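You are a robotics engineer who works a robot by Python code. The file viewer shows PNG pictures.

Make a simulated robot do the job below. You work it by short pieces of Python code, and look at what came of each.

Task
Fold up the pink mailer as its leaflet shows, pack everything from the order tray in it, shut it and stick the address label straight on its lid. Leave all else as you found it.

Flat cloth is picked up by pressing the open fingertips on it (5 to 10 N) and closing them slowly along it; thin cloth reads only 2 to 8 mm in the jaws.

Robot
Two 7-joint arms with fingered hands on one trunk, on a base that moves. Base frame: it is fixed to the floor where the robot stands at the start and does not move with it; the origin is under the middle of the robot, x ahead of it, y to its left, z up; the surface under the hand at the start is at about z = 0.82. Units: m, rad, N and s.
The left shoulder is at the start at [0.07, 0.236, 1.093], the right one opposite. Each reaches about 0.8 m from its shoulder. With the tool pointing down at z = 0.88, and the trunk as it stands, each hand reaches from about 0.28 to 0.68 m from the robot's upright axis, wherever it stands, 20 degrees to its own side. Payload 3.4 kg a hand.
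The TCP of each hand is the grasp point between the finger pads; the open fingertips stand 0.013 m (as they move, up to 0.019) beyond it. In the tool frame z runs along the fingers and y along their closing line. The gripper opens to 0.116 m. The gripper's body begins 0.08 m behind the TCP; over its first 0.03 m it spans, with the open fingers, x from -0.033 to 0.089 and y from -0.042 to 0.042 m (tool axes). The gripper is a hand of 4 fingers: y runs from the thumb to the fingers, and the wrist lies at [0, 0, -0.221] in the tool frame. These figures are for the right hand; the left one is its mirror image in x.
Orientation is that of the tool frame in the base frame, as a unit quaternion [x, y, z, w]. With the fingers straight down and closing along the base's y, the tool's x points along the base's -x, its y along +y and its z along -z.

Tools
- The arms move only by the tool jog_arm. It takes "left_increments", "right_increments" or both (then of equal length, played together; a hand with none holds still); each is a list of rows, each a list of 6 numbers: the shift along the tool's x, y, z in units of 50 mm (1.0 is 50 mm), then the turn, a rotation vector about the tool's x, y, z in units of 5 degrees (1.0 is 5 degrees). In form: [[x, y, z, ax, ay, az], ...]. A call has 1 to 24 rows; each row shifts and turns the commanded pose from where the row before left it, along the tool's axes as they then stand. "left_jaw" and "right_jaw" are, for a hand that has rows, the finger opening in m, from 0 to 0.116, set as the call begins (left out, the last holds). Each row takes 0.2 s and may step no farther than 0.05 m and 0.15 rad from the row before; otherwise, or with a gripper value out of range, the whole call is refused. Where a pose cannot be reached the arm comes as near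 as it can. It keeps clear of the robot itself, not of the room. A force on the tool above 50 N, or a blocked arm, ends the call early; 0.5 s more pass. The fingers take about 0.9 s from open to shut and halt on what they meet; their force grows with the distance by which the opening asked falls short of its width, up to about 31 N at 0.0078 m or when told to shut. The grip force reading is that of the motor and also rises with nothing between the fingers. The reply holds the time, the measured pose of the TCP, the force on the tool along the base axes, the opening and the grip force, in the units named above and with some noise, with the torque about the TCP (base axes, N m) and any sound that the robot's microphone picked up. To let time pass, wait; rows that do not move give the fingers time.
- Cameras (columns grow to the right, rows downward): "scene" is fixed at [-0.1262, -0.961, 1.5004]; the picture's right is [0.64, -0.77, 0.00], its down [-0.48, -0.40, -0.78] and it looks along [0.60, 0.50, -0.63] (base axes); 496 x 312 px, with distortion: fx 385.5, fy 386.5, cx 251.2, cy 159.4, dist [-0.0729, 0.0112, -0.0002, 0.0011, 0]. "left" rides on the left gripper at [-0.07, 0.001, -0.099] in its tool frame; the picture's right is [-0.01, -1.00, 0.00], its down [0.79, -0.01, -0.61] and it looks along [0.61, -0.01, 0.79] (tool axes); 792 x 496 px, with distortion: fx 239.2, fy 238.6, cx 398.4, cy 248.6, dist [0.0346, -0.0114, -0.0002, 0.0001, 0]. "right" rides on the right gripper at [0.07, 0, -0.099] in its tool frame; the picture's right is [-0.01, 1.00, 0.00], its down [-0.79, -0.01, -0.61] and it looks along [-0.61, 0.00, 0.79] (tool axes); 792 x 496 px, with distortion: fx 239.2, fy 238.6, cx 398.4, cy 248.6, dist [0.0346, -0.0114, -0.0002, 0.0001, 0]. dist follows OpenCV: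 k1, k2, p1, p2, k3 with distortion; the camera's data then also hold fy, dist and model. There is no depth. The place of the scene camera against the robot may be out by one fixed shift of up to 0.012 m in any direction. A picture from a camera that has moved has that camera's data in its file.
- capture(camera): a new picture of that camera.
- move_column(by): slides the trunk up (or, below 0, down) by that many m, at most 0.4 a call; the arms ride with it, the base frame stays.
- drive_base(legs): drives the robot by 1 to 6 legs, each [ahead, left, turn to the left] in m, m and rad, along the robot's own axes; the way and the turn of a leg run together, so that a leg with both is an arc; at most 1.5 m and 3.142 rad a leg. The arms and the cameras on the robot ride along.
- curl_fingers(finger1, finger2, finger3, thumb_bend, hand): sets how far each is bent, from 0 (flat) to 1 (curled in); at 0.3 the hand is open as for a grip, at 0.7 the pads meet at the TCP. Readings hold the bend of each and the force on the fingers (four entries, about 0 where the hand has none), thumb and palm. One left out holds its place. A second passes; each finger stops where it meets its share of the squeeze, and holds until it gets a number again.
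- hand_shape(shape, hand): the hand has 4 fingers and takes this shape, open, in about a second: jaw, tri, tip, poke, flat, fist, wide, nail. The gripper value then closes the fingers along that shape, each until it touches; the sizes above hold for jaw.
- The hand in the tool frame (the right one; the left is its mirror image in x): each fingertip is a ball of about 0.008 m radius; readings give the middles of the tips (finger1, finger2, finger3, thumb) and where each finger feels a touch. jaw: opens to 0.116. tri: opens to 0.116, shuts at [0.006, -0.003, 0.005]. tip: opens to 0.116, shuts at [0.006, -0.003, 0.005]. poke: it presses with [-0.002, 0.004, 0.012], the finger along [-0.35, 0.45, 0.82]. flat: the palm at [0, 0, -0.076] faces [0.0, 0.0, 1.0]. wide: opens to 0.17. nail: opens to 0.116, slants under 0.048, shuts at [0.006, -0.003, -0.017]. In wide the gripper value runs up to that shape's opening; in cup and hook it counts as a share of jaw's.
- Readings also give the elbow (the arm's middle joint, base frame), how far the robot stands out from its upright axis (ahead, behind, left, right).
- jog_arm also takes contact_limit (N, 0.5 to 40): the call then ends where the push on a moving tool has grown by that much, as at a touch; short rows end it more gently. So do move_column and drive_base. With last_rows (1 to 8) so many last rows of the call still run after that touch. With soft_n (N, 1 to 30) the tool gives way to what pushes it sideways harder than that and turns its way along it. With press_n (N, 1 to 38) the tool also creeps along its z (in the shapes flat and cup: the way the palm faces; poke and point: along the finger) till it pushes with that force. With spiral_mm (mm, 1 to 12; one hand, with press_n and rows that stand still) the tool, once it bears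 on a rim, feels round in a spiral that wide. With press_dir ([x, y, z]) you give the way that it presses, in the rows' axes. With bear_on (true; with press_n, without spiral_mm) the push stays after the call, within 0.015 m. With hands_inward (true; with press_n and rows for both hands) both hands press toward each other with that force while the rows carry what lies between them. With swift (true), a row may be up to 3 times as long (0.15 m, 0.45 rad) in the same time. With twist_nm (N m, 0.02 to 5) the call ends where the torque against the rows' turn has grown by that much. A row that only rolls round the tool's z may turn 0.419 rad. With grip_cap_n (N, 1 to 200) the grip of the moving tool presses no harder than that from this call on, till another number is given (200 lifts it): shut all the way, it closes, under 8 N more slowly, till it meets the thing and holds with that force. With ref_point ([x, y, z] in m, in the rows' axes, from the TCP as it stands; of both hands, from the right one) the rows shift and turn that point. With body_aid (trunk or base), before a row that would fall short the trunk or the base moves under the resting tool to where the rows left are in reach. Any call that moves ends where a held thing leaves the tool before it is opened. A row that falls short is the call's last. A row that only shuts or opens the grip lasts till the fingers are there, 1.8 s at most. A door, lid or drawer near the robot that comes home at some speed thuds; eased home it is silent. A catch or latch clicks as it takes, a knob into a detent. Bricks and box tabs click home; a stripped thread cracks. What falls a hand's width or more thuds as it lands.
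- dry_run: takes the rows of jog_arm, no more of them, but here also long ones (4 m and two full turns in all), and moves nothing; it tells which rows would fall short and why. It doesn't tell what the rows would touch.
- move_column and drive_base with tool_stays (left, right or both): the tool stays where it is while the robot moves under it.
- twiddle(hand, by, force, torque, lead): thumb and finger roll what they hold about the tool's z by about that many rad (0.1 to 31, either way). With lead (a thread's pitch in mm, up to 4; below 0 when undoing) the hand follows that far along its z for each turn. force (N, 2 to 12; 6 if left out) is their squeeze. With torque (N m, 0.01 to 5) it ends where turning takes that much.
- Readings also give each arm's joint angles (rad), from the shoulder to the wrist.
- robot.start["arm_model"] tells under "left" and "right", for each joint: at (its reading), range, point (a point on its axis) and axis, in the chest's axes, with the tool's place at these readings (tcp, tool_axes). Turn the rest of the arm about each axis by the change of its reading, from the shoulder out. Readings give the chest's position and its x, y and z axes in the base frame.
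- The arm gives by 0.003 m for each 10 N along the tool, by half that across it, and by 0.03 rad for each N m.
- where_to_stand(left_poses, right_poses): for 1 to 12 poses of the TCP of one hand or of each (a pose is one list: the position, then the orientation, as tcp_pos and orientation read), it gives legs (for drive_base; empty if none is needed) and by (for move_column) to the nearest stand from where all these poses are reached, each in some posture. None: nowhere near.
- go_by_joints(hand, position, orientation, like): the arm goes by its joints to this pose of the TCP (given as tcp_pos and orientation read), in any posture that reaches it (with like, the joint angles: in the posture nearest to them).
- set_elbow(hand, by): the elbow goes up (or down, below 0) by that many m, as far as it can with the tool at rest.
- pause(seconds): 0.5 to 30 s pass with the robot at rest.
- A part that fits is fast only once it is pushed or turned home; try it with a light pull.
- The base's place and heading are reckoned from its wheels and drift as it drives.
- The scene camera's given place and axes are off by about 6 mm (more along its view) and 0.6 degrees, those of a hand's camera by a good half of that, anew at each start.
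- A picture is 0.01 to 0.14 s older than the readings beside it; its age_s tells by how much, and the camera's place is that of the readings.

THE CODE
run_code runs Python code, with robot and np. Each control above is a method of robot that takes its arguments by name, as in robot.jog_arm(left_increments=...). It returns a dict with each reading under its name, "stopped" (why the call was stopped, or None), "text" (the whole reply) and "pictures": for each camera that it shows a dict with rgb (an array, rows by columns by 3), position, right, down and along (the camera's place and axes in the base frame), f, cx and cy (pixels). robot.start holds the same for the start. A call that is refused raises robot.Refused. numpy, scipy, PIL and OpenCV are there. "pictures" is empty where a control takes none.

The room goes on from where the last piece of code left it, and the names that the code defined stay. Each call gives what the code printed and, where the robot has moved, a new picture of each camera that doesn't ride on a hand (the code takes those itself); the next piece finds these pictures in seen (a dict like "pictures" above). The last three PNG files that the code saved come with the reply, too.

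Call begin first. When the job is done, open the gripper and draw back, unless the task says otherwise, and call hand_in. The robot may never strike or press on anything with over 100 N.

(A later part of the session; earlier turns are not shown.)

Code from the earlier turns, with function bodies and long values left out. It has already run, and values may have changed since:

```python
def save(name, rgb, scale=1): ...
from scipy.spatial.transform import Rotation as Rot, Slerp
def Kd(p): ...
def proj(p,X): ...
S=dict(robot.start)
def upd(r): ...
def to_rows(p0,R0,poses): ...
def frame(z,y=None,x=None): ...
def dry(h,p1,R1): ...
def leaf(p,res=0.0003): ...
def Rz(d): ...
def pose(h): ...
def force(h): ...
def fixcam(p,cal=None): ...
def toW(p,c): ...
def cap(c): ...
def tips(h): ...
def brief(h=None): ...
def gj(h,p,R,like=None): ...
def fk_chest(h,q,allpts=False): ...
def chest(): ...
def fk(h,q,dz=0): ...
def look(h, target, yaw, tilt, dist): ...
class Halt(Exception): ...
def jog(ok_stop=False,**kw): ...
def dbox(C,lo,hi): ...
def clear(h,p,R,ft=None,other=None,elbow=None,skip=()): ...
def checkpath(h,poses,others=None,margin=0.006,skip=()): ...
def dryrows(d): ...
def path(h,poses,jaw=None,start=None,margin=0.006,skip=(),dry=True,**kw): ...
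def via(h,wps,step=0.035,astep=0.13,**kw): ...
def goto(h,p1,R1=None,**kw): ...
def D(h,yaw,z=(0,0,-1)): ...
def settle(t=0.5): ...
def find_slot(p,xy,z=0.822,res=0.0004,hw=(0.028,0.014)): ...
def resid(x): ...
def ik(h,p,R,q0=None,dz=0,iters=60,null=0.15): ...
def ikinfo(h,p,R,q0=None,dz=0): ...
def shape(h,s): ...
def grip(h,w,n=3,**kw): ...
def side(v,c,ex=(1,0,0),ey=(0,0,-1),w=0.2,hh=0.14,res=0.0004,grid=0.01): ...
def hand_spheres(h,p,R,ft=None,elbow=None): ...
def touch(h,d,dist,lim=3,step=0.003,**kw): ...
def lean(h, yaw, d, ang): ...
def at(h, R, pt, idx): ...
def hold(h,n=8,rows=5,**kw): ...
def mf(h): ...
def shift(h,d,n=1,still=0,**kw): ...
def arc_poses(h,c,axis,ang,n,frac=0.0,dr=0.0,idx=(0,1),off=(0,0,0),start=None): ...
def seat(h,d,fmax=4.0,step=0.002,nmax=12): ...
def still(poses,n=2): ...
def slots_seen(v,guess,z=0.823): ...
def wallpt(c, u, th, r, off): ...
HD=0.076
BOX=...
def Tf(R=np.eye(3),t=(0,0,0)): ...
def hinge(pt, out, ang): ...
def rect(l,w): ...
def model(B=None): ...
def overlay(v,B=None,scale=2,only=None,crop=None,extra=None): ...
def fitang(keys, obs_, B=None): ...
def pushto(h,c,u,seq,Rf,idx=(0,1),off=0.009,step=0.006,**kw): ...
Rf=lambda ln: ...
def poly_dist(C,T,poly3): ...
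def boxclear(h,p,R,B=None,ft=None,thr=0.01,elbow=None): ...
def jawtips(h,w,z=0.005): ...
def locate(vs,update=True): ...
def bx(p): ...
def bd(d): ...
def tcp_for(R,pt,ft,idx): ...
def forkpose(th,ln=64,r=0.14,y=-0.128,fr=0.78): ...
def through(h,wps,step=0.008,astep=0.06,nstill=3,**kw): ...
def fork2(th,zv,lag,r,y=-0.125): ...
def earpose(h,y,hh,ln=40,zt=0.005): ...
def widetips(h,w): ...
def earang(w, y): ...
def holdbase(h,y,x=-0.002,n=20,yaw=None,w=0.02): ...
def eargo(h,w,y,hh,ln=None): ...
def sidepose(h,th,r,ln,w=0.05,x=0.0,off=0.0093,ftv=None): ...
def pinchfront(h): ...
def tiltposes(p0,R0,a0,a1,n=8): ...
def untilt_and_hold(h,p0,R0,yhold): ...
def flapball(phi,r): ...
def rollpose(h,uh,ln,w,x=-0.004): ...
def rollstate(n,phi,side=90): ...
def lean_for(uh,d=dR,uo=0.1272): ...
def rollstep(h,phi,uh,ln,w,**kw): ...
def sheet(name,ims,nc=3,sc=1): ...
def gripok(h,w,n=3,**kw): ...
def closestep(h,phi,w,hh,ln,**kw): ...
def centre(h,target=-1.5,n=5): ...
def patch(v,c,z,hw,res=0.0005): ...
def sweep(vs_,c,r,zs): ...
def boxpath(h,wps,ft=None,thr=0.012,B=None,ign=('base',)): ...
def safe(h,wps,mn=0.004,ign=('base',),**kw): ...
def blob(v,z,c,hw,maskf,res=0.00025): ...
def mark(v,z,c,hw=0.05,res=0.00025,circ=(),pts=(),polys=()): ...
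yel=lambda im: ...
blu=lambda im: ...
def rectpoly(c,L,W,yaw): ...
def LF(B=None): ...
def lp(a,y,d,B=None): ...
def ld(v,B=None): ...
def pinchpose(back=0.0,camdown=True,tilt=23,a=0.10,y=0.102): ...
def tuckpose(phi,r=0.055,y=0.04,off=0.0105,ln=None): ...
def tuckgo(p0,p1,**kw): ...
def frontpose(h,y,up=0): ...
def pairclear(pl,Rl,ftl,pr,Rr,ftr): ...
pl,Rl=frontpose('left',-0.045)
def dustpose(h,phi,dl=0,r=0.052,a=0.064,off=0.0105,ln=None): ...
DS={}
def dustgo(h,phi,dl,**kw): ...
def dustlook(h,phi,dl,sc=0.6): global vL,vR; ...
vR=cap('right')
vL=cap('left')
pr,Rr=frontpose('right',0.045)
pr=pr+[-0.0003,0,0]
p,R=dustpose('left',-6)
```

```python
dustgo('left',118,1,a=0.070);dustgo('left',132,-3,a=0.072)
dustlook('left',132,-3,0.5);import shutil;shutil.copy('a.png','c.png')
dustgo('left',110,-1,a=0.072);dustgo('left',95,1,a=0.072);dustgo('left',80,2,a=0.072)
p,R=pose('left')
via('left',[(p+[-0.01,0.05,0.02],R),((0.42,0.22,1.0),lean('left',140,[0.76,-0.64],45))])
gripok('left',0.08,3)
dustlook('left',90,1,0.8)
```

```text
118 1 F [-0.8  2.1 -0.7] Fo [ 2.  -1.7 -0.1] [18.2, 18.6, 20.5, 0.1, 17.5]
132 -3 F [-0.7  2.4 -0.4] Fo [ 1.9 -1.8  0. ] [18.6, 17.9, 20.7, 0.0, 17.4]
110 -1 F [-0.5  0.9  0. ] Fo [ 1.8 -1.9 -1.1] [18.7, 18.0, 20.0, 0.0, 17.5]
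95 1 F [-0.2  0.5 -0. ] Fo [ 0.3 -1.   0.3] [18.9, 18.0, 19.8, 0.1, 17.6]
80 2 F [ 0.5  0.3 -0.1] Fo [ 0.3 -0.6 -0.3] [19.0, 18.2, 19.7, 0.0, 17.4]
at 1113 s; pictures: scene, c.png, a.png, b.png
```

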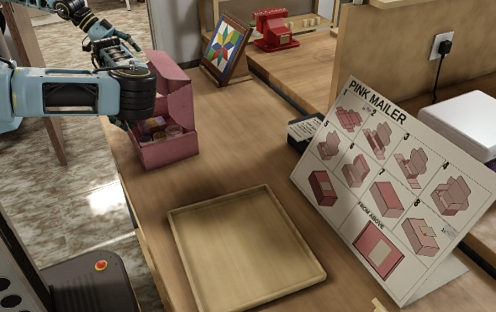

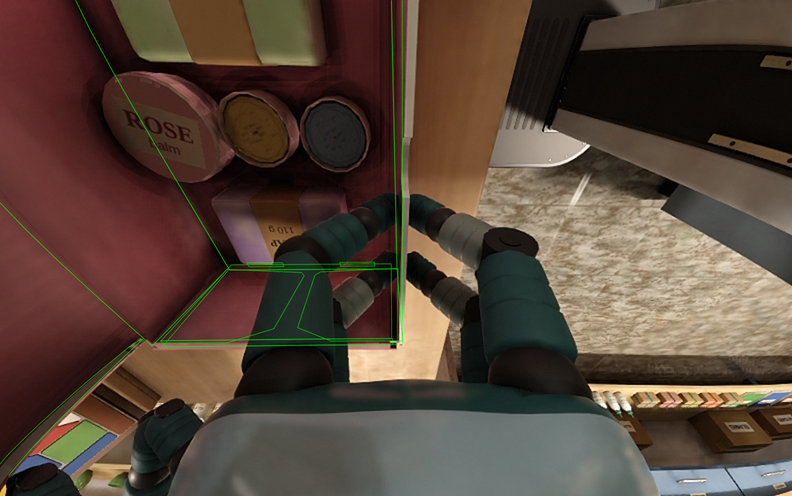

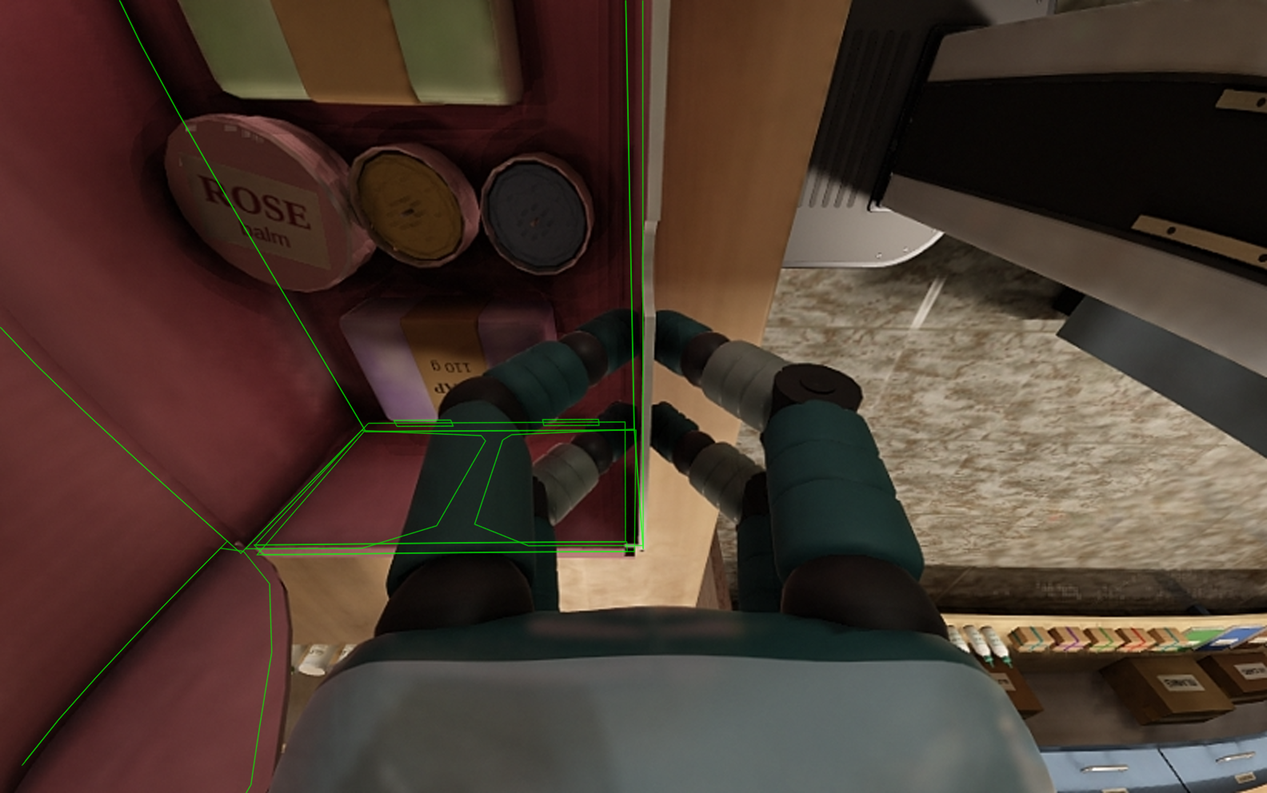

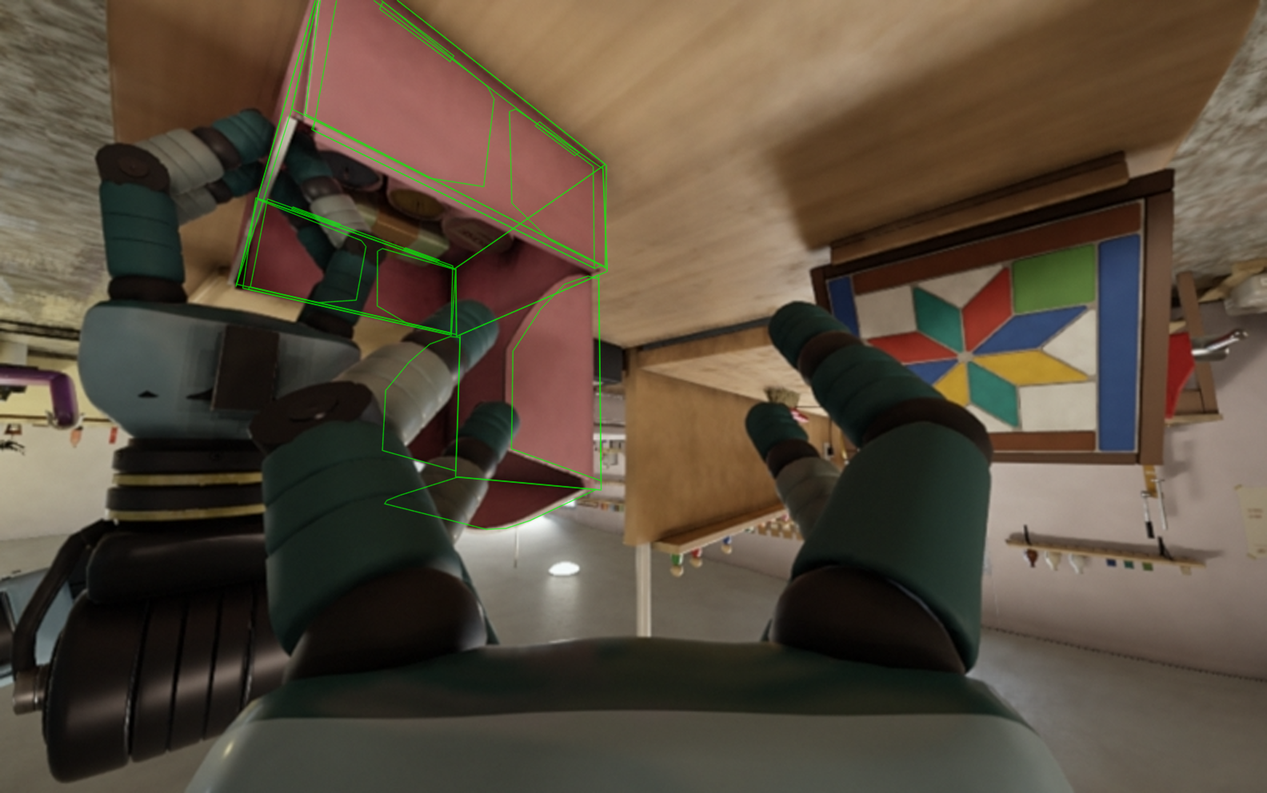

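```python
BOX['dustL']=93;BOX['dustR']=94;BOX['lid']=2
gripok('right',0.03,4,grip_cap_n=200)
pr,Rr=pose('right')
safe('right',[(pr+[0,0,0.06],Rr),((0.35,-0.2,0.96),Rr)],mn=0.002)
gripok('right',0.0,4);gripok('left',0.0,5)
def lidpose(th,a=0.135,y=0.05,off=0.0105,side=None,fw=None):
    B=dict(BOX,lid=th);t=lp(a,y,-off,B)
    if side is None: side=np.interp(th,[0,30,60],[0,5,15])
    if fw is None: fw=np.interp(th,[0,30,70,95],[-8,0,0,12])
    R=Rot.from_rotvec(bd([0,-1,0])*np.deg2rad(fw))*lean('left',BOX['yaw'],bd([0,-1,0]),side)
    return t-R.apply([0.019,0,0.004]),R
def guideR(az=22,dn=30,cam=-1):
    z=bd([np.cos(np.deg2rad(dn))*np.sin(np.deg2rad(az)),np.cos(np.deg2rad(dn))*np.cos(np.deg2rad(az)),-np.sin(np.deg2rad(dn))])
    return frame(z,x=cam*bd([np.cos(np.deg2rad(az)),-np.sin(np.deg2rad(az)),0]))
def guidepose(th,phi,r=0.045,y=-0.06,off=0.0105,az=22,dn=30,cam=-1):
    B=dict(BOX,lid=th);f=np.deg2rad(phi);R=guideR(az,dn,cam)
    t=lp(0.149+r*np.cos(f)+off*np.sin(f),y,r*np.sin(f)-off*np.cos(f),B)
    return t-R.apply([cam*0.019,0,0.004]),R
print(chest()[0])
ftc=lambda h:jawtips(h,-0.007)
for th in (0,30,60,94):
    p,R=lidpose(th);ikinfo('left',p,R);print('  ',th,p.round(3),R.apply([0,0,1]).round(2),boxclear('left',p,R,dict(BOX,lid=th),ft=ftc('left')))
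for cam in (-1,1):
  for dn in (30,50):
    for th,phi in ((62,77),(62,108),(68,104)):
        p,R=guidepose(th,phi,cam=cam,dn=dn);ikinfo('right',p,R)
        print('  ',cam,dn,th,phi,p.round(3),boxclear('right',p,R,dict(BOX,lid=th,tuck=phi),ft=ftc('right')),pairclear(*lidpose(th),ftc('left'),p,R,ftc('right')))
for th in (56,60,62,64,66,68,70):
    for phi in (77,100,104,108):
        Wp=model(dict(BOX,lid=th,tuck=phi))[1];t=Wp['tuck'][3:5].mean(0);f=Wp['front'][1:3].mean(0)
        print(th,phi,(t-f).round(4)[[0,2]],end=' | ')
    print()
```

```text
[0.0034 0.0004 1.1985]
left err 0.0000 q [ 1.77  0.12 -1.77  0.9  -1.21  1.66 -0.79] margin 0.35 j6 elb [0.34 0.24 1.25]
   0 [0.55  0.056 1.033] [-0.14 -0.   -0.99] {'lid': (0.0012, 'tip'), 'tuck': (0.0024, 'f')}
left err 0.0000 q [ 1.74  0.47 -1.63  1.6  -1.39  1.51 -0.42] margin 0.50 j6 elb [0.32 0.34 1.24]
   30 [0.48  0.055 1.028] [ 0.   -0.09 -1.  ] {'lid': (0.0007, 'tip'), 'tuck': (0.0059, 'f')}
left err 0.0000 q [ 1.47  0.68 -1.46  1.94 -1.55  1.4  -0.3 ] margin 0.57 j4 elb [0.3  0.39 1.18]
   60 [0.424 0.054 0.986] [ 0.01 -0.26 -0.97] {'lid': (-0.0005, 'tip'), 'tuck': (0.0083, 'tip')}
left err 0.0000 q [ 1.25  0.76 -1.51  2.19 -2.02  1.29 -0.13] margin 0.32 j4 elb [0.28 0.41 1.13]
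   94 [0.394 0.053 0.916] [ 0.2  -0.25 -0.95] {'lid': (-0.0008, 'tip'), 'tuck': (0.0075, 'tip')}
right err 0.0046 q [-0.32  0.89 -0.22  2.51 -1.95  0.83  2.61] margin 0.00 j4 elb [ 0.04 -0.44  1.02]
   -1 30 62 77 [ 0.329 -0.056  0.954] {'tuck': (-0.0014, 'tip')} (0.0961, 'f', 'f')
right err 0.0000 q [-0.12  1.05 -0.44  2.43 -1.91  0.65  2.65] margin 0.09 j4 elb [ 0.08 -0.46  1.05]
   -1 30 62 108 [ 0.347 -0.055  0.938] {'tuck': (0.0007, 'tip')} (0.0921, 'f', 'f')
right err 0.0000 q [-0.19  1.01 -0.43  2.41 -1.92  0.64  2.59] margin 0.10 j4 elb [ 0.07 -0.46  1.04]
   -1 30 68 104 [ 0.341 -0.055  0.923] {'front': (0.004, 'f'), 'tuck': (0.0009, 'tip'), 'earFR': (0.0058, 'f'), 'sideR': (0.0084, 'f'), 'stripR': (0.0096, 'f')} (0.0923, 'f', 'f')
right err 0.0177 q [-0.07  0.38 -0.29  2.51 -2.33  1.67  2.75] margin 0.00 j4 elb [ 0.08 -0.33  0.94]
   -1 50 62 77 [ 0.329 -0.055  0.955] {'tuck': (-0.0005, 'tip')} (0.0771, 'f', 'f')
right err 0.0000 q [-0.05  0.39 -0.3   2.46 -2.33  1.62  2.7 ] margin 0.05 j4 elb [ 0.09 -0.33  0.94]
   -1 50 62 108 [ 0.348 -0.054  0.939] {'lid': (0.0091, 'f'), 'tuck': (0.0003, 'tip')} (0.0732, 'f', 'f')
right err 0.0000 q [-0.12  0.38 -0.3   2.46 -2.37  1.58  2.65] margin 0.05 j4 elb [ 0.07 -0.33  0.94]
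   -1 50 68 104 [ 0.342 -0.054  0.924] {'lid': (0.0076, 'f'), 'tuck': (0.0002, 'tip')} (0.0735, 'f', 'f')
right err 0.0051 q [ 0.86  1.39 -1.47  2.51 -2.09  0.29 -0.05] margin 0.00 j4 elb [ 0.13 -0.5   1.15]
   1 30 62 77 [ 0.329 -0.056  0.954] {'tuck': (-0.0014, 'tip')} (0.0961, 'f', 'f')
right err 0.0000 q [ 0.92  1.33 -1.54  2.43 -2.03  0.26 -0.12] margin 0.09 j4 elb [ 0.15 -0.49  1.14]
   1 30 62 108 [ 0.347 -0.055  0.938] {'tuck': (0.0007, 'tip')} (0.0921, 'f', 'f')
right err 0.0000 q [ 0.88  1.32 -1.57  2.41 -2.12  0.23 -0.08] margin 0.10 j4 elb [ 0.15 -0.49  1.14]
   1 30 68 104 [ 0.341 -0.055  0.923] {'front': (0.004, 'f'), 'tuck': (0.0009, 'tip'), 'earFR': (0.0058, 'f'), 'sideR': (0.0084, 'f'), 'stripR': (0.0096, 'f')} (0.0923, 'f', 'f')
right err 0.0214 q [ 1.05  1.19 -1.39  2.51 -2.04  0.86  0.17] margin 0.00 j4 elb [ 0.19 -0.48  1.14]
   1 50 62 77 [ 0.329 -0.055  0.955] {'tuck': (-0.0005, 'tip')} (0.0771, 'f', 'f')
right err 0.0000 q [ 1.17  1.16 -1.55  2.46 -2.04  0.78  0.16] margin 0.05 j4 elb [ 0.2  -0.47  1.15]
   1 50 62 108 [ 0.348 -0.054  0.939] {'lid': (0.0091, 'f'), 'tuck': (0.0003, 'tip')} (0.0732, 'f', 'f')
right err 0.0000 q [ 1.09  1.16 -1.53  2.46 -2.11  0.78  0.16] margin 0.05 j4 elb [ 0.19 -0.47  1.14]
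   1 50 68 104 [ 0.342 -0.054  0.924] {'lid': (0.0076, 'f'), 'tuck': (0.0002, 'tip')} (0.0735, 'f', 'f')
56 77 [-0.0091  0.0488] | 56 100 [0.0121 0.0313] | 56 104 [0.0164 0.0292] | 56 108 [0.0209 0.0274] | 
60 77 [-0.0121  0.0367] | 60 100 [0.0103 0.0207] | 60 104 [0.0148 0.0189] | 60 108 [0.0194 0.0174] | 
62 77 [-0.0132  0.0306] | 62 100 [0.0097 0.0154] | 62 104 [0.0142 0.0138] | 62 108 [0.0189 0.0125] | 
64 77 [-0.0142  0.0245] | 64 100 [0.0093 0.0101] | 64 104 [0.0138 0.0086] | 64 108 [0.0185 0.0075] | 
66 77 [-0.0149  0.0183] | 66 100 [0.009  0.0048] | 66 104 [0.0137 0.0035] | 66 108 [0.0184 0.0025] | 
68 77 [-0.0154  0.0121] | 68 100 [ 0.009  -0.0006] | 68 104 [ 0.0136 -0.0017] | 68 108 [ 0.0184 -0.0026] | 
70 77 [-0.0157  0.006 ] | 70 100 [ 0.0091 -0.0059] | 70 104 [ 0.0138 -0.0069] | 70 108 [ 0.0186 -0.0076] |
at 1124 s; pictures: scene
```

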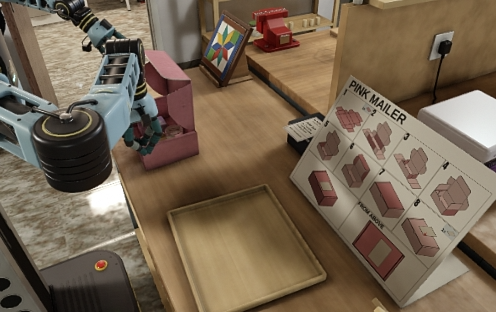

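```python
r=robot.move_column(by=0.05);upd(r)
RG=guideR(15,40,1)
def guidepose(th,phi,r=0.045,y=-0.07,off=0.0105,R=None):
    B=dict(BOX,lid=th);f=np.deg2rad(phi);R=R or RG
    t=lp(0.149+r*np.cos(f)+off*np.sin(f),y,r*np.sin(f)-off*np.cos(f),B)
    return t-R.apply([0.019,0,0.004]),R
pobs=np.array([0.315,-0.15,0.955]);ikinfo('right',pobs,RG)
safe('right',[((0.35,-0.22,1.0),D('right',-45)),((0.34,-0.21,0.98),lean('right',-10,[0.2,1],25)),(pobs,RG)])
def lidpose(th,a=0.135,y=0.025,off=0.0105,side=None,fw=None):
    B=dict(BOX,lid=th);t=lp(a,y,-off,B)
    if side is None: side=np.interp(th,[0,30,60],[0,5,12])
    if fw is None: fw=np.interp(th,[0,30,70,95],[-5,0,0,8])
    R=Rot.from_rotvec(bd([0,-1,0])*np.deg2rad(fw))*lean('left',BOX['yaw'],bd([0,-1,0]),side)
    return t-R.apply([0.019,0,0.004]),R
p,R=lidpose(-1,a=0.138)
ikinfo('left',p,R)
safe('left',[((0.44,0.24,1.08),D('left',100)),((0.53,0.2,1.08),D('left',30)),((p[0]+0.008,0.15,1.06),R),(p+[0.008,0,0.0],R),(p,R)],mn=0.002)
grip('left',0.0,2);brief()
dustlook('left',93,0,0.8)
```

```text
right err 0.0000 q [ 0.95  1.61 -1.58  2.4  -1.2   0.46 -1.09] margin 0.12 j4 elb [ 0.09 -0.51  1.24]
left err 0.0000 q [ 1.64  0.08 -1.68  0.89 -1.39  1.6  -0.74] margin 0.41 j6 elb [0.34 0.23 1.26]
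box clearance {'lid': (0.0081, 'tip', [0.553, 0.031, 1.037]), 'tuck': (0.0083, 'f', [0.553, 0.031, 1.037])}
left p [0.5517 0.0325 1.0355] z [-0.09 -0.   -1.  ] y [-0.03  1.   -0.  ] F [ 0.5 -0.  -0.2] w 0.0001 ff [0.0, 0.1, 0.0, 0.0, 0.0, 0.0] J [ 1.48  0.1  -1.35  0.96 -1.71  1.74 -0.71] elb [0.34 0.24 1.23]
right p [ 0.3148 -0.1506  0.9569] z [ 0.18  0.75 -0.64] y [-0.15 -0.62 -0.77] F [0.3 0.3 0. ] w 0.0 ff [0.0, 0.1, 0.0, 0.0, 0.0, 0.0] J [ 1.09  1.62 -1.71  2.41 -1.24  0.46 -1.04] elb [ 0.08 -0.51  1.24]
at 1137 s; pictures: scene, a.png, b.png
```

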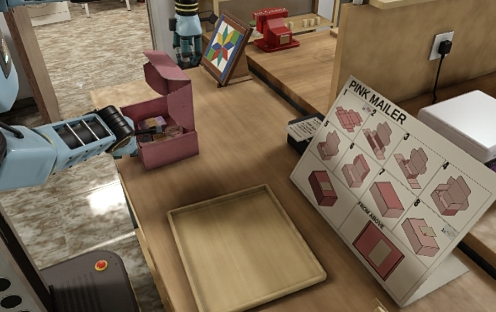

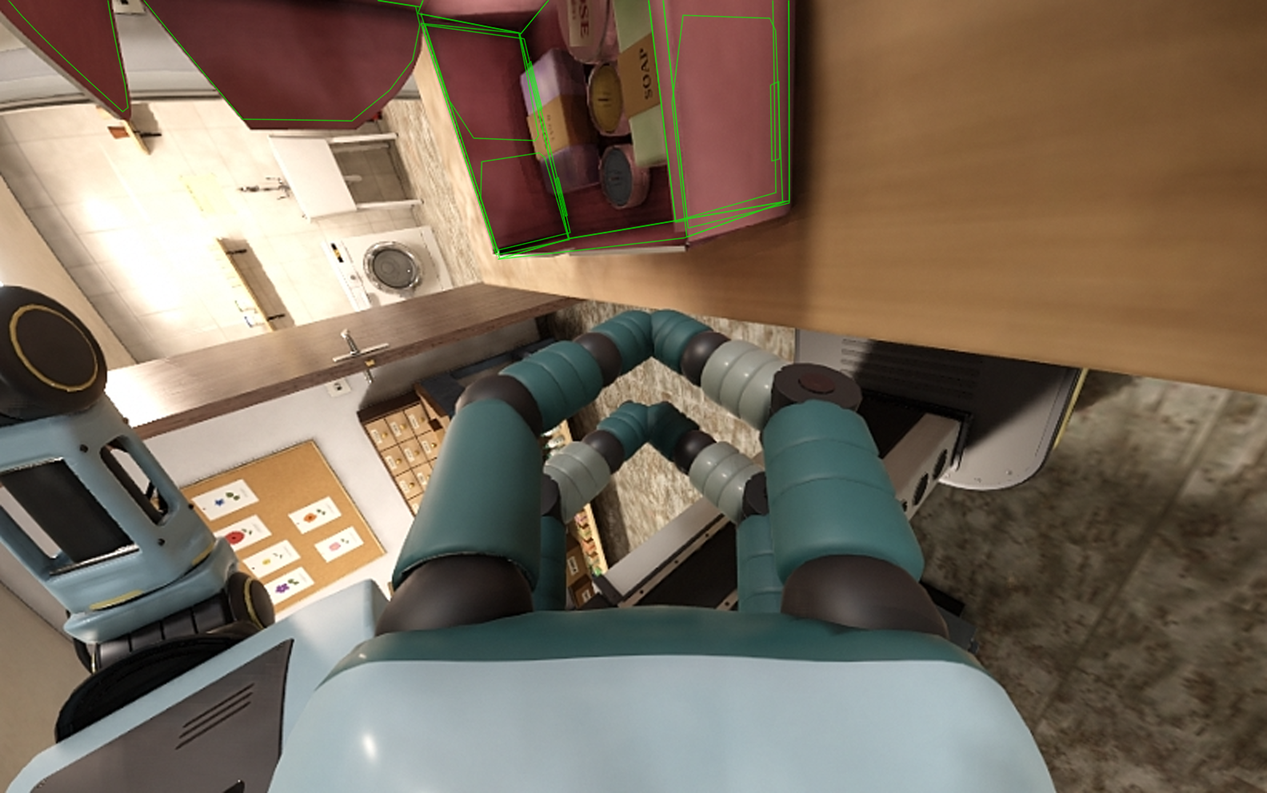

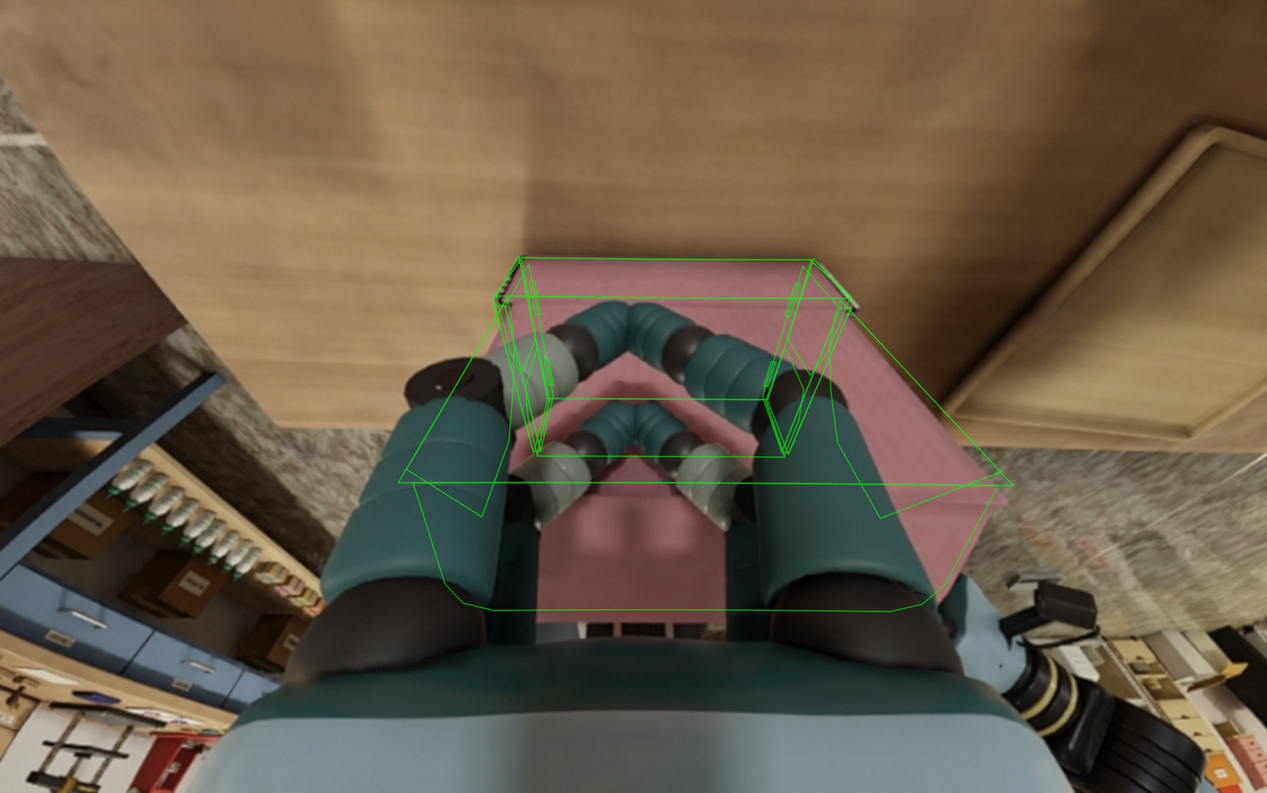

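```python
BOX['x']-=0.001;BOX['yaw']=1.0;BOX['y']-=0.001
LS=[-1,0.138]
def lidgo(th,a,**kw):
    t0,a0=LS;n=max(1,int(abs(th-t0)/3))
    through('left',[lidpose(x,y,**kw) for x,y in zip(np.linspace(t0,th,n+1)[1:],np.linspace(a0,a,n+1)[1:])],step=0.008,astep=0.1)
    LS[:]=[th,a];print(th,'F',mf('left').round(1),'FR',force('right').round(1))
    if np.linalg.norm(mf('left'))>8: raise Halt('force')
def lidlook(th,phi=77,sc=0.7,**kw):
    global vR,vL
    B=dict(BOX,lid=th,tuck=phi,**kw);vR=cap('right');vL=cap('left');vs=cap('scene')
    save('a.png',overlay(vR,B,scale=2),sc);save('b.png',overlay(vL,B,scale=2),sc);save('c.png',vs['rgb'][20:190,80:260],4)
lidgo(12,0.136);lidgo(24,0.133);lidgo(35,0.130)
lidlook(35)
```

```text
12 F [0.4 0.1 0.2] FR [-0.4 -0.1 -0.9]
24 F [ 1.2 -0.1  1.5] FR [0.  0.2 0.2]
35 F [0.9 0.2 1.8] FR [ 0.4  0.3 -0.7]
at 1142 s; pictures: scene, a.png, b.png, c.png
```

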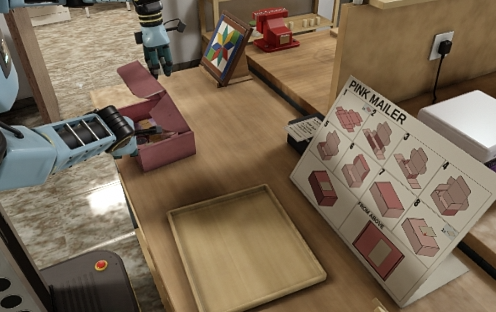

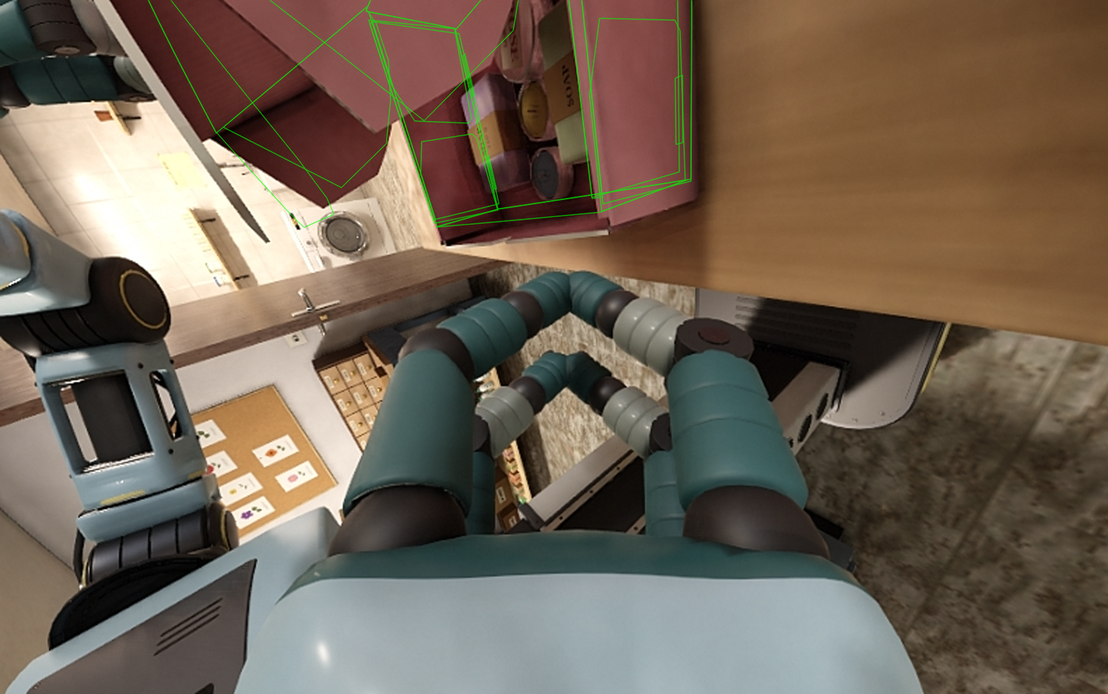

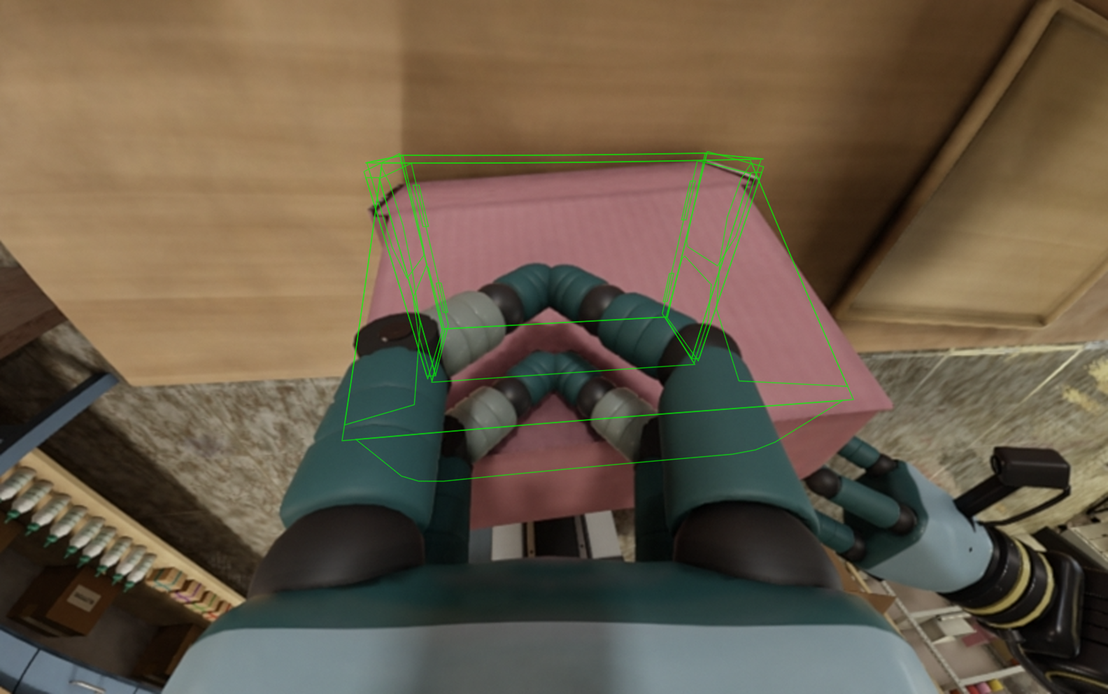

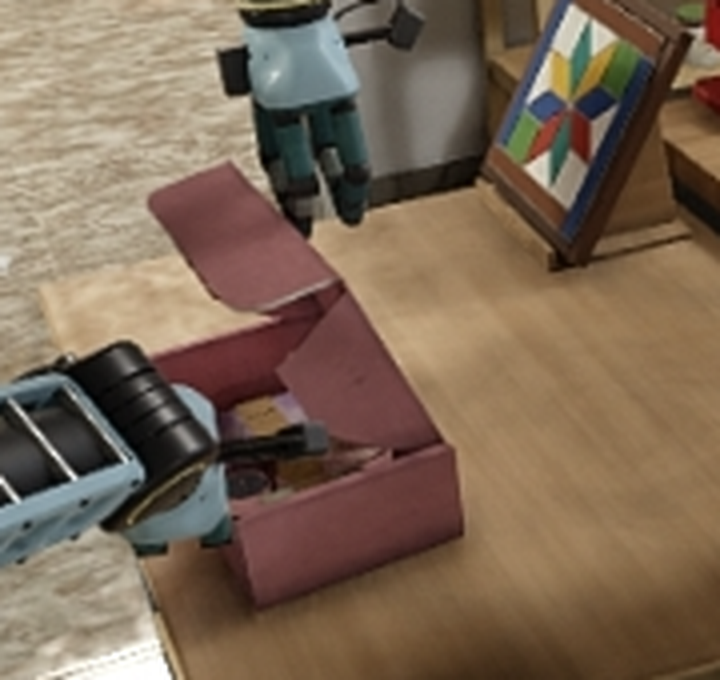

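```python
def vidx(v,k,uv,B):
    P=proj(v,model(B)[1][k]);return int(np.nanargmin(np.linalg.norm(P-np.array(uv),axis=1)))
B0=dict(BOX,lid=35,tuck=77)
def mkobs(L,B,sc):
    return [(v,k,vidx(v,k,np.array(m)/sc,B),np.array(o)/sc) for v,k,m,o in L]
obs=mkobs([(vL,'back',(402,155),(403,186)),(vL,'back',(707,153),(707,160)),(vL,'lid',(852,399),(891,408)),
 (vR,'sideR',(692,181),(696,200)),(vR,'sideR',(601,211),(609,224)),(vR,'front',(437,226),(443,244)),
 (vR,'dustR',(424,120),(376,133)),(vR,'dustL',(342,187),(326,208)),(vR,'dustL',(387,146),(379,174)),(vR,'lid',(219,131),(203,143))],B0,1.4)
print([(k,i) for v,k,i,u in obs])
ft=fitang(['x','y','yaw','lid','back','dustL','dustR'],obs,B0)
B1=dict(B0,**ft)
save('a.png',overlay(vR,B1,scale=2),0.7);save('b.png',overlay(vL,B1,scale=2),0.7)
print(tips('left'))
```

```text
[('back', 3), ('back', 0), ('lid', 1), ('sideR', 0), ('sideR', 1), ('front', 1), ('dustR', 5), ('dustL', 5), ('dustL', 4), ('lid', 2)]
{'x': np.float64(0.4158), 'y': np.float64(-0.0004), 'yaw': np.float64(3.6596), 'lid': np.float64(20.6039), 'back': np.float64(91.1391), 'dustL': np.float64(91.5124), 'dustR': np.float64(94.901)} res [ 4.  -1.2 -5.7  3.9 -4.   0.4  2.5 -3.3  2.9 -1.7  0.8  1.8  0.2  0.3 -1.6  0.3 -0.1 -0.7 -3.1 -1.5]
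[[0.4904 0.0325 1.0122]
 [0.4522 0.0307 1.0142]
 [0.4517 0.0223 1.0143]
 [0.4903 0.0238 1.016 ]]
at 1142 s; pictures: a.png, b.png
```

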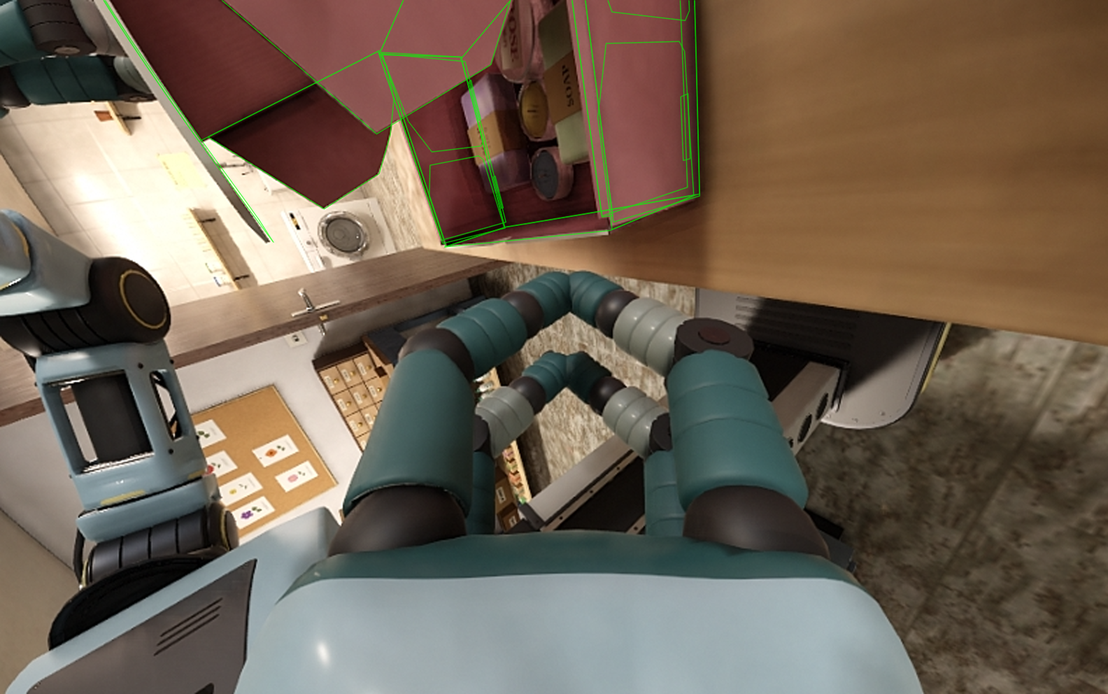

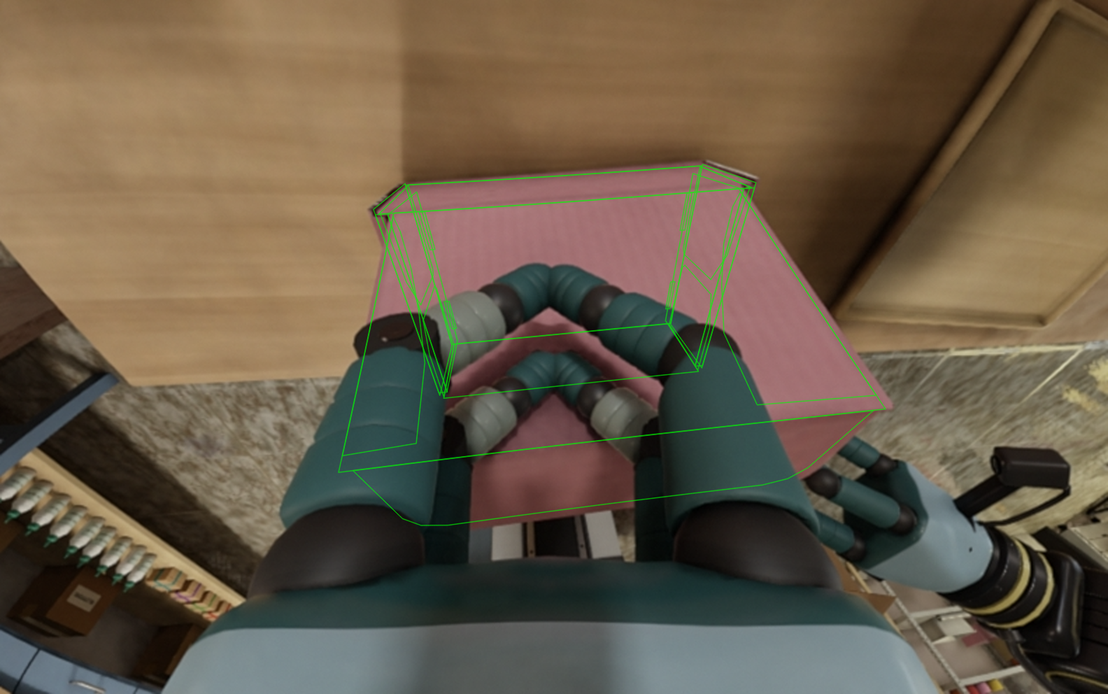

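```python
BOX.update(ft);BOX['back']=90.5;BOX['lid']=21.2
def lidloc(h,idx=(1,2),B=None):
    t=tips(h)[list(idx)].mean(0);return (np.linalg.inv(LF(B))@np.r_[t,1])[:3]
L=lidloc('left');print(L)
def lidpose(th,a=0.135,y=0.025,off=0.0105,side=None,fw=None):
    B=dict(BOX,lid=th);t=lp(a,y,-off,B)
    if side is None: side=np.interp(th,[20,55],[6,12])
    if fw is None: fw=np.interp(th,[0,65,90],[0,0,8])
    R=Rot.from_rotvec(bd([0,-1,0])*np.deg2rad(fw))*lean('left',1.5,bd([0,-1,0]),side)
    return t-R.apply([0.019,0,0.004]),R
LS[:]=[21.2,L[0]]
lidgo(27,L[0]-0.002,y=0.022);lidgo(33,L[0]-0.004,y=0.02)
lidlook(33)
```

```text
[ 0.1219  0.0246 -0.0081]
27 F [1.7 1.  1.2] FR [ 0.4 -0.3 -0.7]
33 F [1.6 0.2 2.2] FR [ 0.  -0.1  0.5]
at 1144 s; pictures: scene, a.png, b.png, c.png
```

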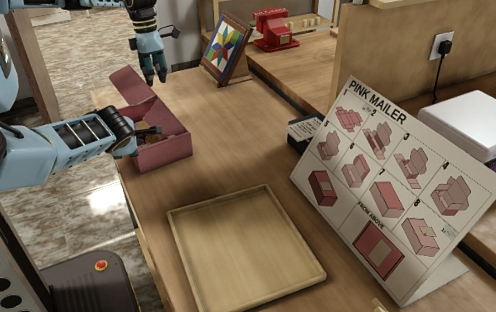

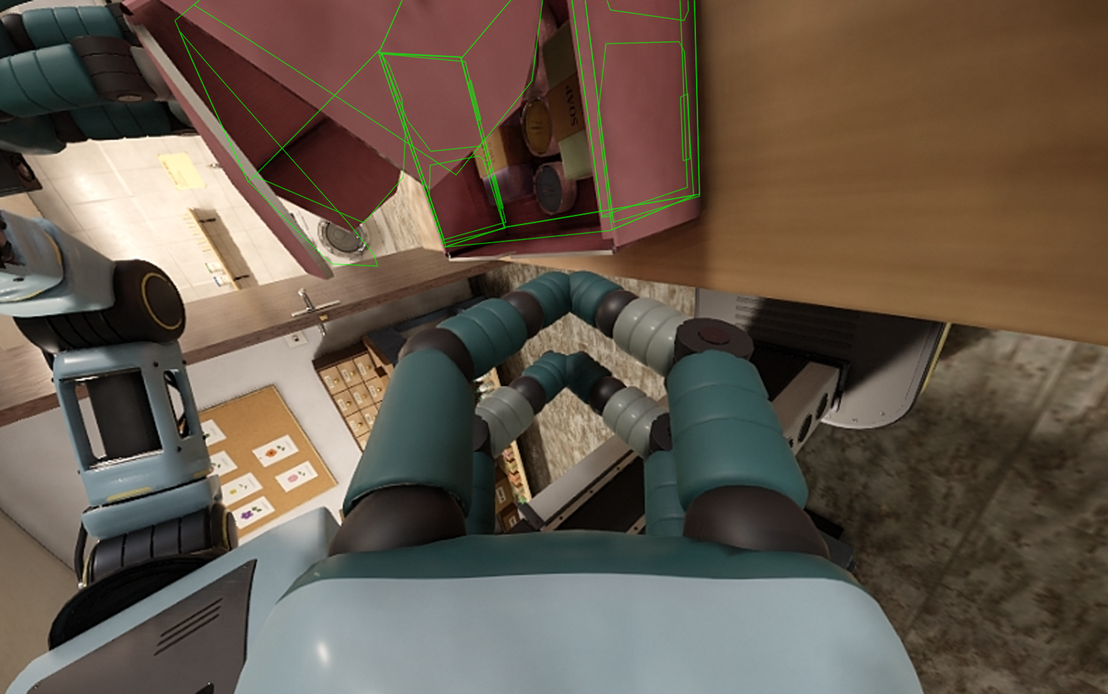

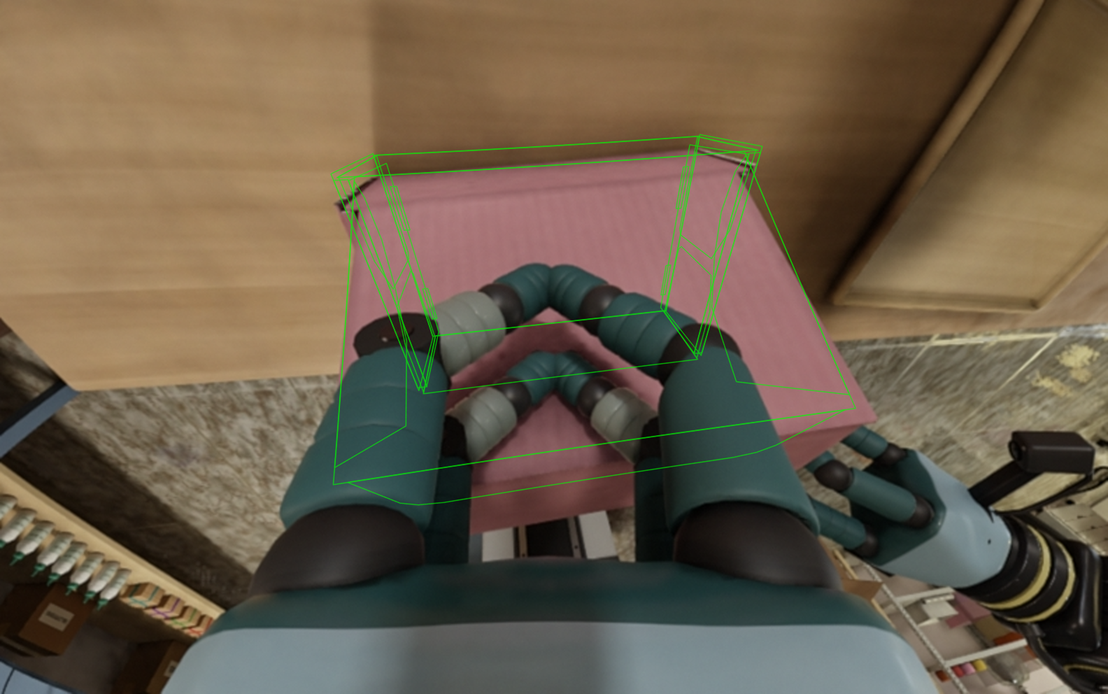

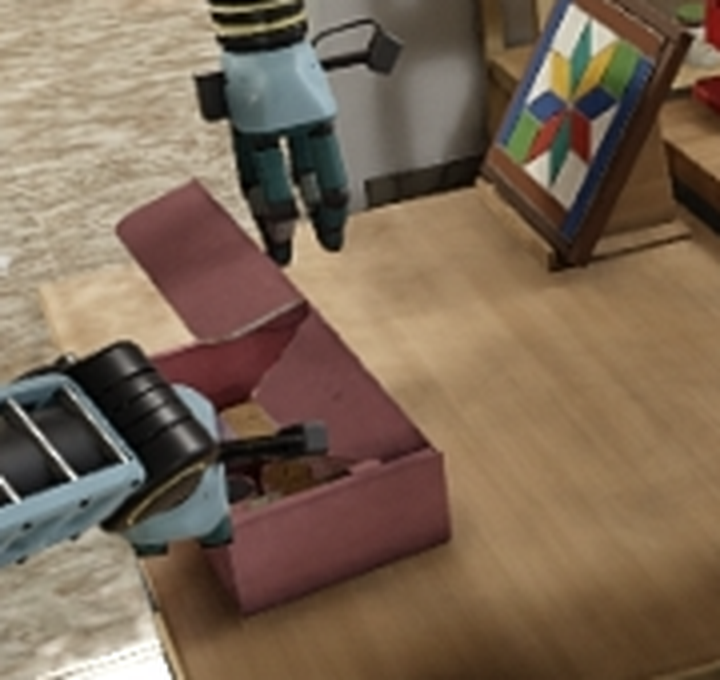

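```python
B0=dict(BOX,lid=33)
obs=mkobs([(vL,'back',(375,155),(377,179)),(vL,'back',(699,135),(696,151)),(vL,'lid',(855,408),(873,420)),
 (vR,'sideR',(699,195),(701,213)),(vR,'sideR',(610,219),(616,244)),(vR,'front',(446,247),(449,259)),
 (vR,'dustR',(456,174),(417,180)),(vR,'dustL',(361,222),(351,233)),(vR,'dustL',(397,185),(397,196))],B0,1.4)
ft=fitang(['x','y','yaw','lid','dustL','dustR'],obs,B0)
BOX.update(ft)
save('a.png',overlay(vR,BOX,scale=2),0.7)
L=lidloc('left');print(L)
def stopR(ln=8): return lean('right',-90+BOX['yaw'],bd([1,0,0]),ln)
def stoppose(gap=0,y=0.0,z=0.028,ln=8,w=0.116):
    R=stopR(ln);t=bx([-HD-0.002-0.0025-0.008-gap,y,z])
    return t-R.apply([0,-(w/2+0.008),0.005]),R
for g in (0.02,0,-0.04):
    p,R=stoppose(g);ikinfo('right',p,R);print(p.round(3),boxclear('right',p,R,ft=jawtips('right',0.116)),pairclear(*pose('left'),ftc('left'),p,R,jawtips('right',0.116)))
print(S['stands out'])
```

```text
{'x': np.float64(0.4041), 'y': np.float64(-0.0001), 'yaw': np.float64(4.875), 'lid': np.float64(27.0205), 'dustL': np.float64(88.3383), 'dustR': np.float64(103.0136)} res [ 2.5 -0.9 -4.2 -0.4  1.  -2.9 -0.3 -0.9  0.2 -2.1  0.   1.  -0.2  4.7 -0.4  0.5 -0.7 -1.9]
[ 0.1124  0.0174 -0.0083]
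right err 0.0000 q [ 1.07  0.34 -1.92  2.21 -2.39  1.53  1.91] margin 0.30 j4 elb [ 0.3  -0.3   1.11]
[ 0.23  -0.015  0.846] {} (0.1597, 'wrist', 'lump')
right err 0.0000 q [ 1.07  0.36 -1.87  2.17 -2.37  1.51  1.84] margin 0.34 j4 elb [ 0.3  -0.31  1.11]
[ 0.25  -0.013  0.846] {'front': (0.0016, 'tip')} (0.1406, 'wrist', 'lump')
right err 0.0000 q [ 1.07  0.38 -1.8   2.08 -2.32  1.48  1.71] margin 0.44 j4 elb [ 0.3  -0.31  1.11]
[ 0.29  -0.01   0.846] {'front': (0.0031, 'f')} (0.1032, 'wrist', 'lump')
[0.548, 0.263, 0.392, 0.577]
at 1144 s; pictures: a.png
```

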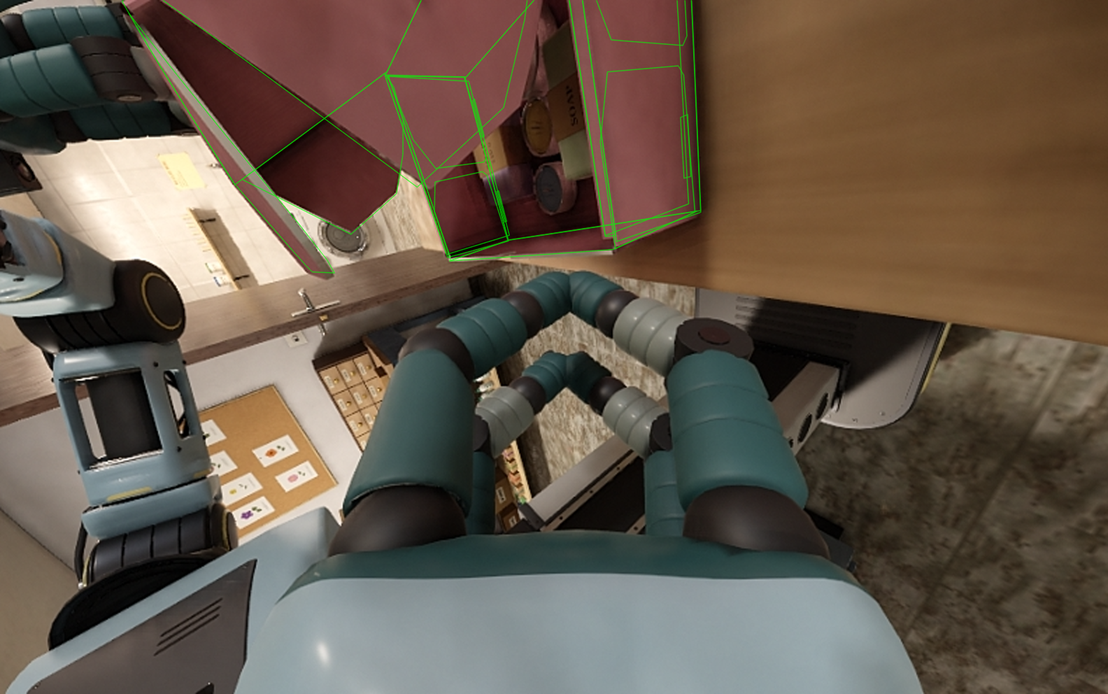

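```python
BOX['dustR']=95;BOX['dustL']=91
p,R=stoppose(0.012)
safe('right',[((0.31,-0.21,0.96),lean('right',-10,[0.2,1],25)),((0.29,-0.2,0.93),D('right',-50)),((0.26,-0.17,0.88),R)])
gripok('right',0.116,5)
safe('right',[(p+[0.008,-0.09,0.005],R),(p,R)],step=0.02)
grip('right',0.116,2);brief('right')
lidlook(27)
```

```text
Traceback (most recent call last):
  File "code91", line 15, in safe
    return via(h,wps,**kw)
  File "code12", line 68, in via
    return path(h,poses,**kw)
  File "code12", line 58, in path
    if dry: dryrows(a)
            ~~~~~~~^^^
  File "code12", line 51, in dryrows
    if not t.startswith('every row is in reach'): raise Halt('dry: '+t)
                                                  ^^^^^^^^^^^^^^^^^^^^^
Halt: dry: right hand would fall short: row 7, 9, 12, 13, 14, 15, 16 (row 7: joint 4 at its end (1 is at the shoulder); short by 0.006 m and 0.122 rad; the last pose is in reach with the trunk moved by 0.05 m; with body_aid the robot looks for a place from which the rows are in reach)
right fingertips at the last pose, as now bent (base frame): [[0.173, -0.267, 0.875], [0.183, -0.231, 0.875], [0.193, -0.233, 0.875], [0.181, -0.27, 0.876]]
at 1144 s; pictures: scene
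```

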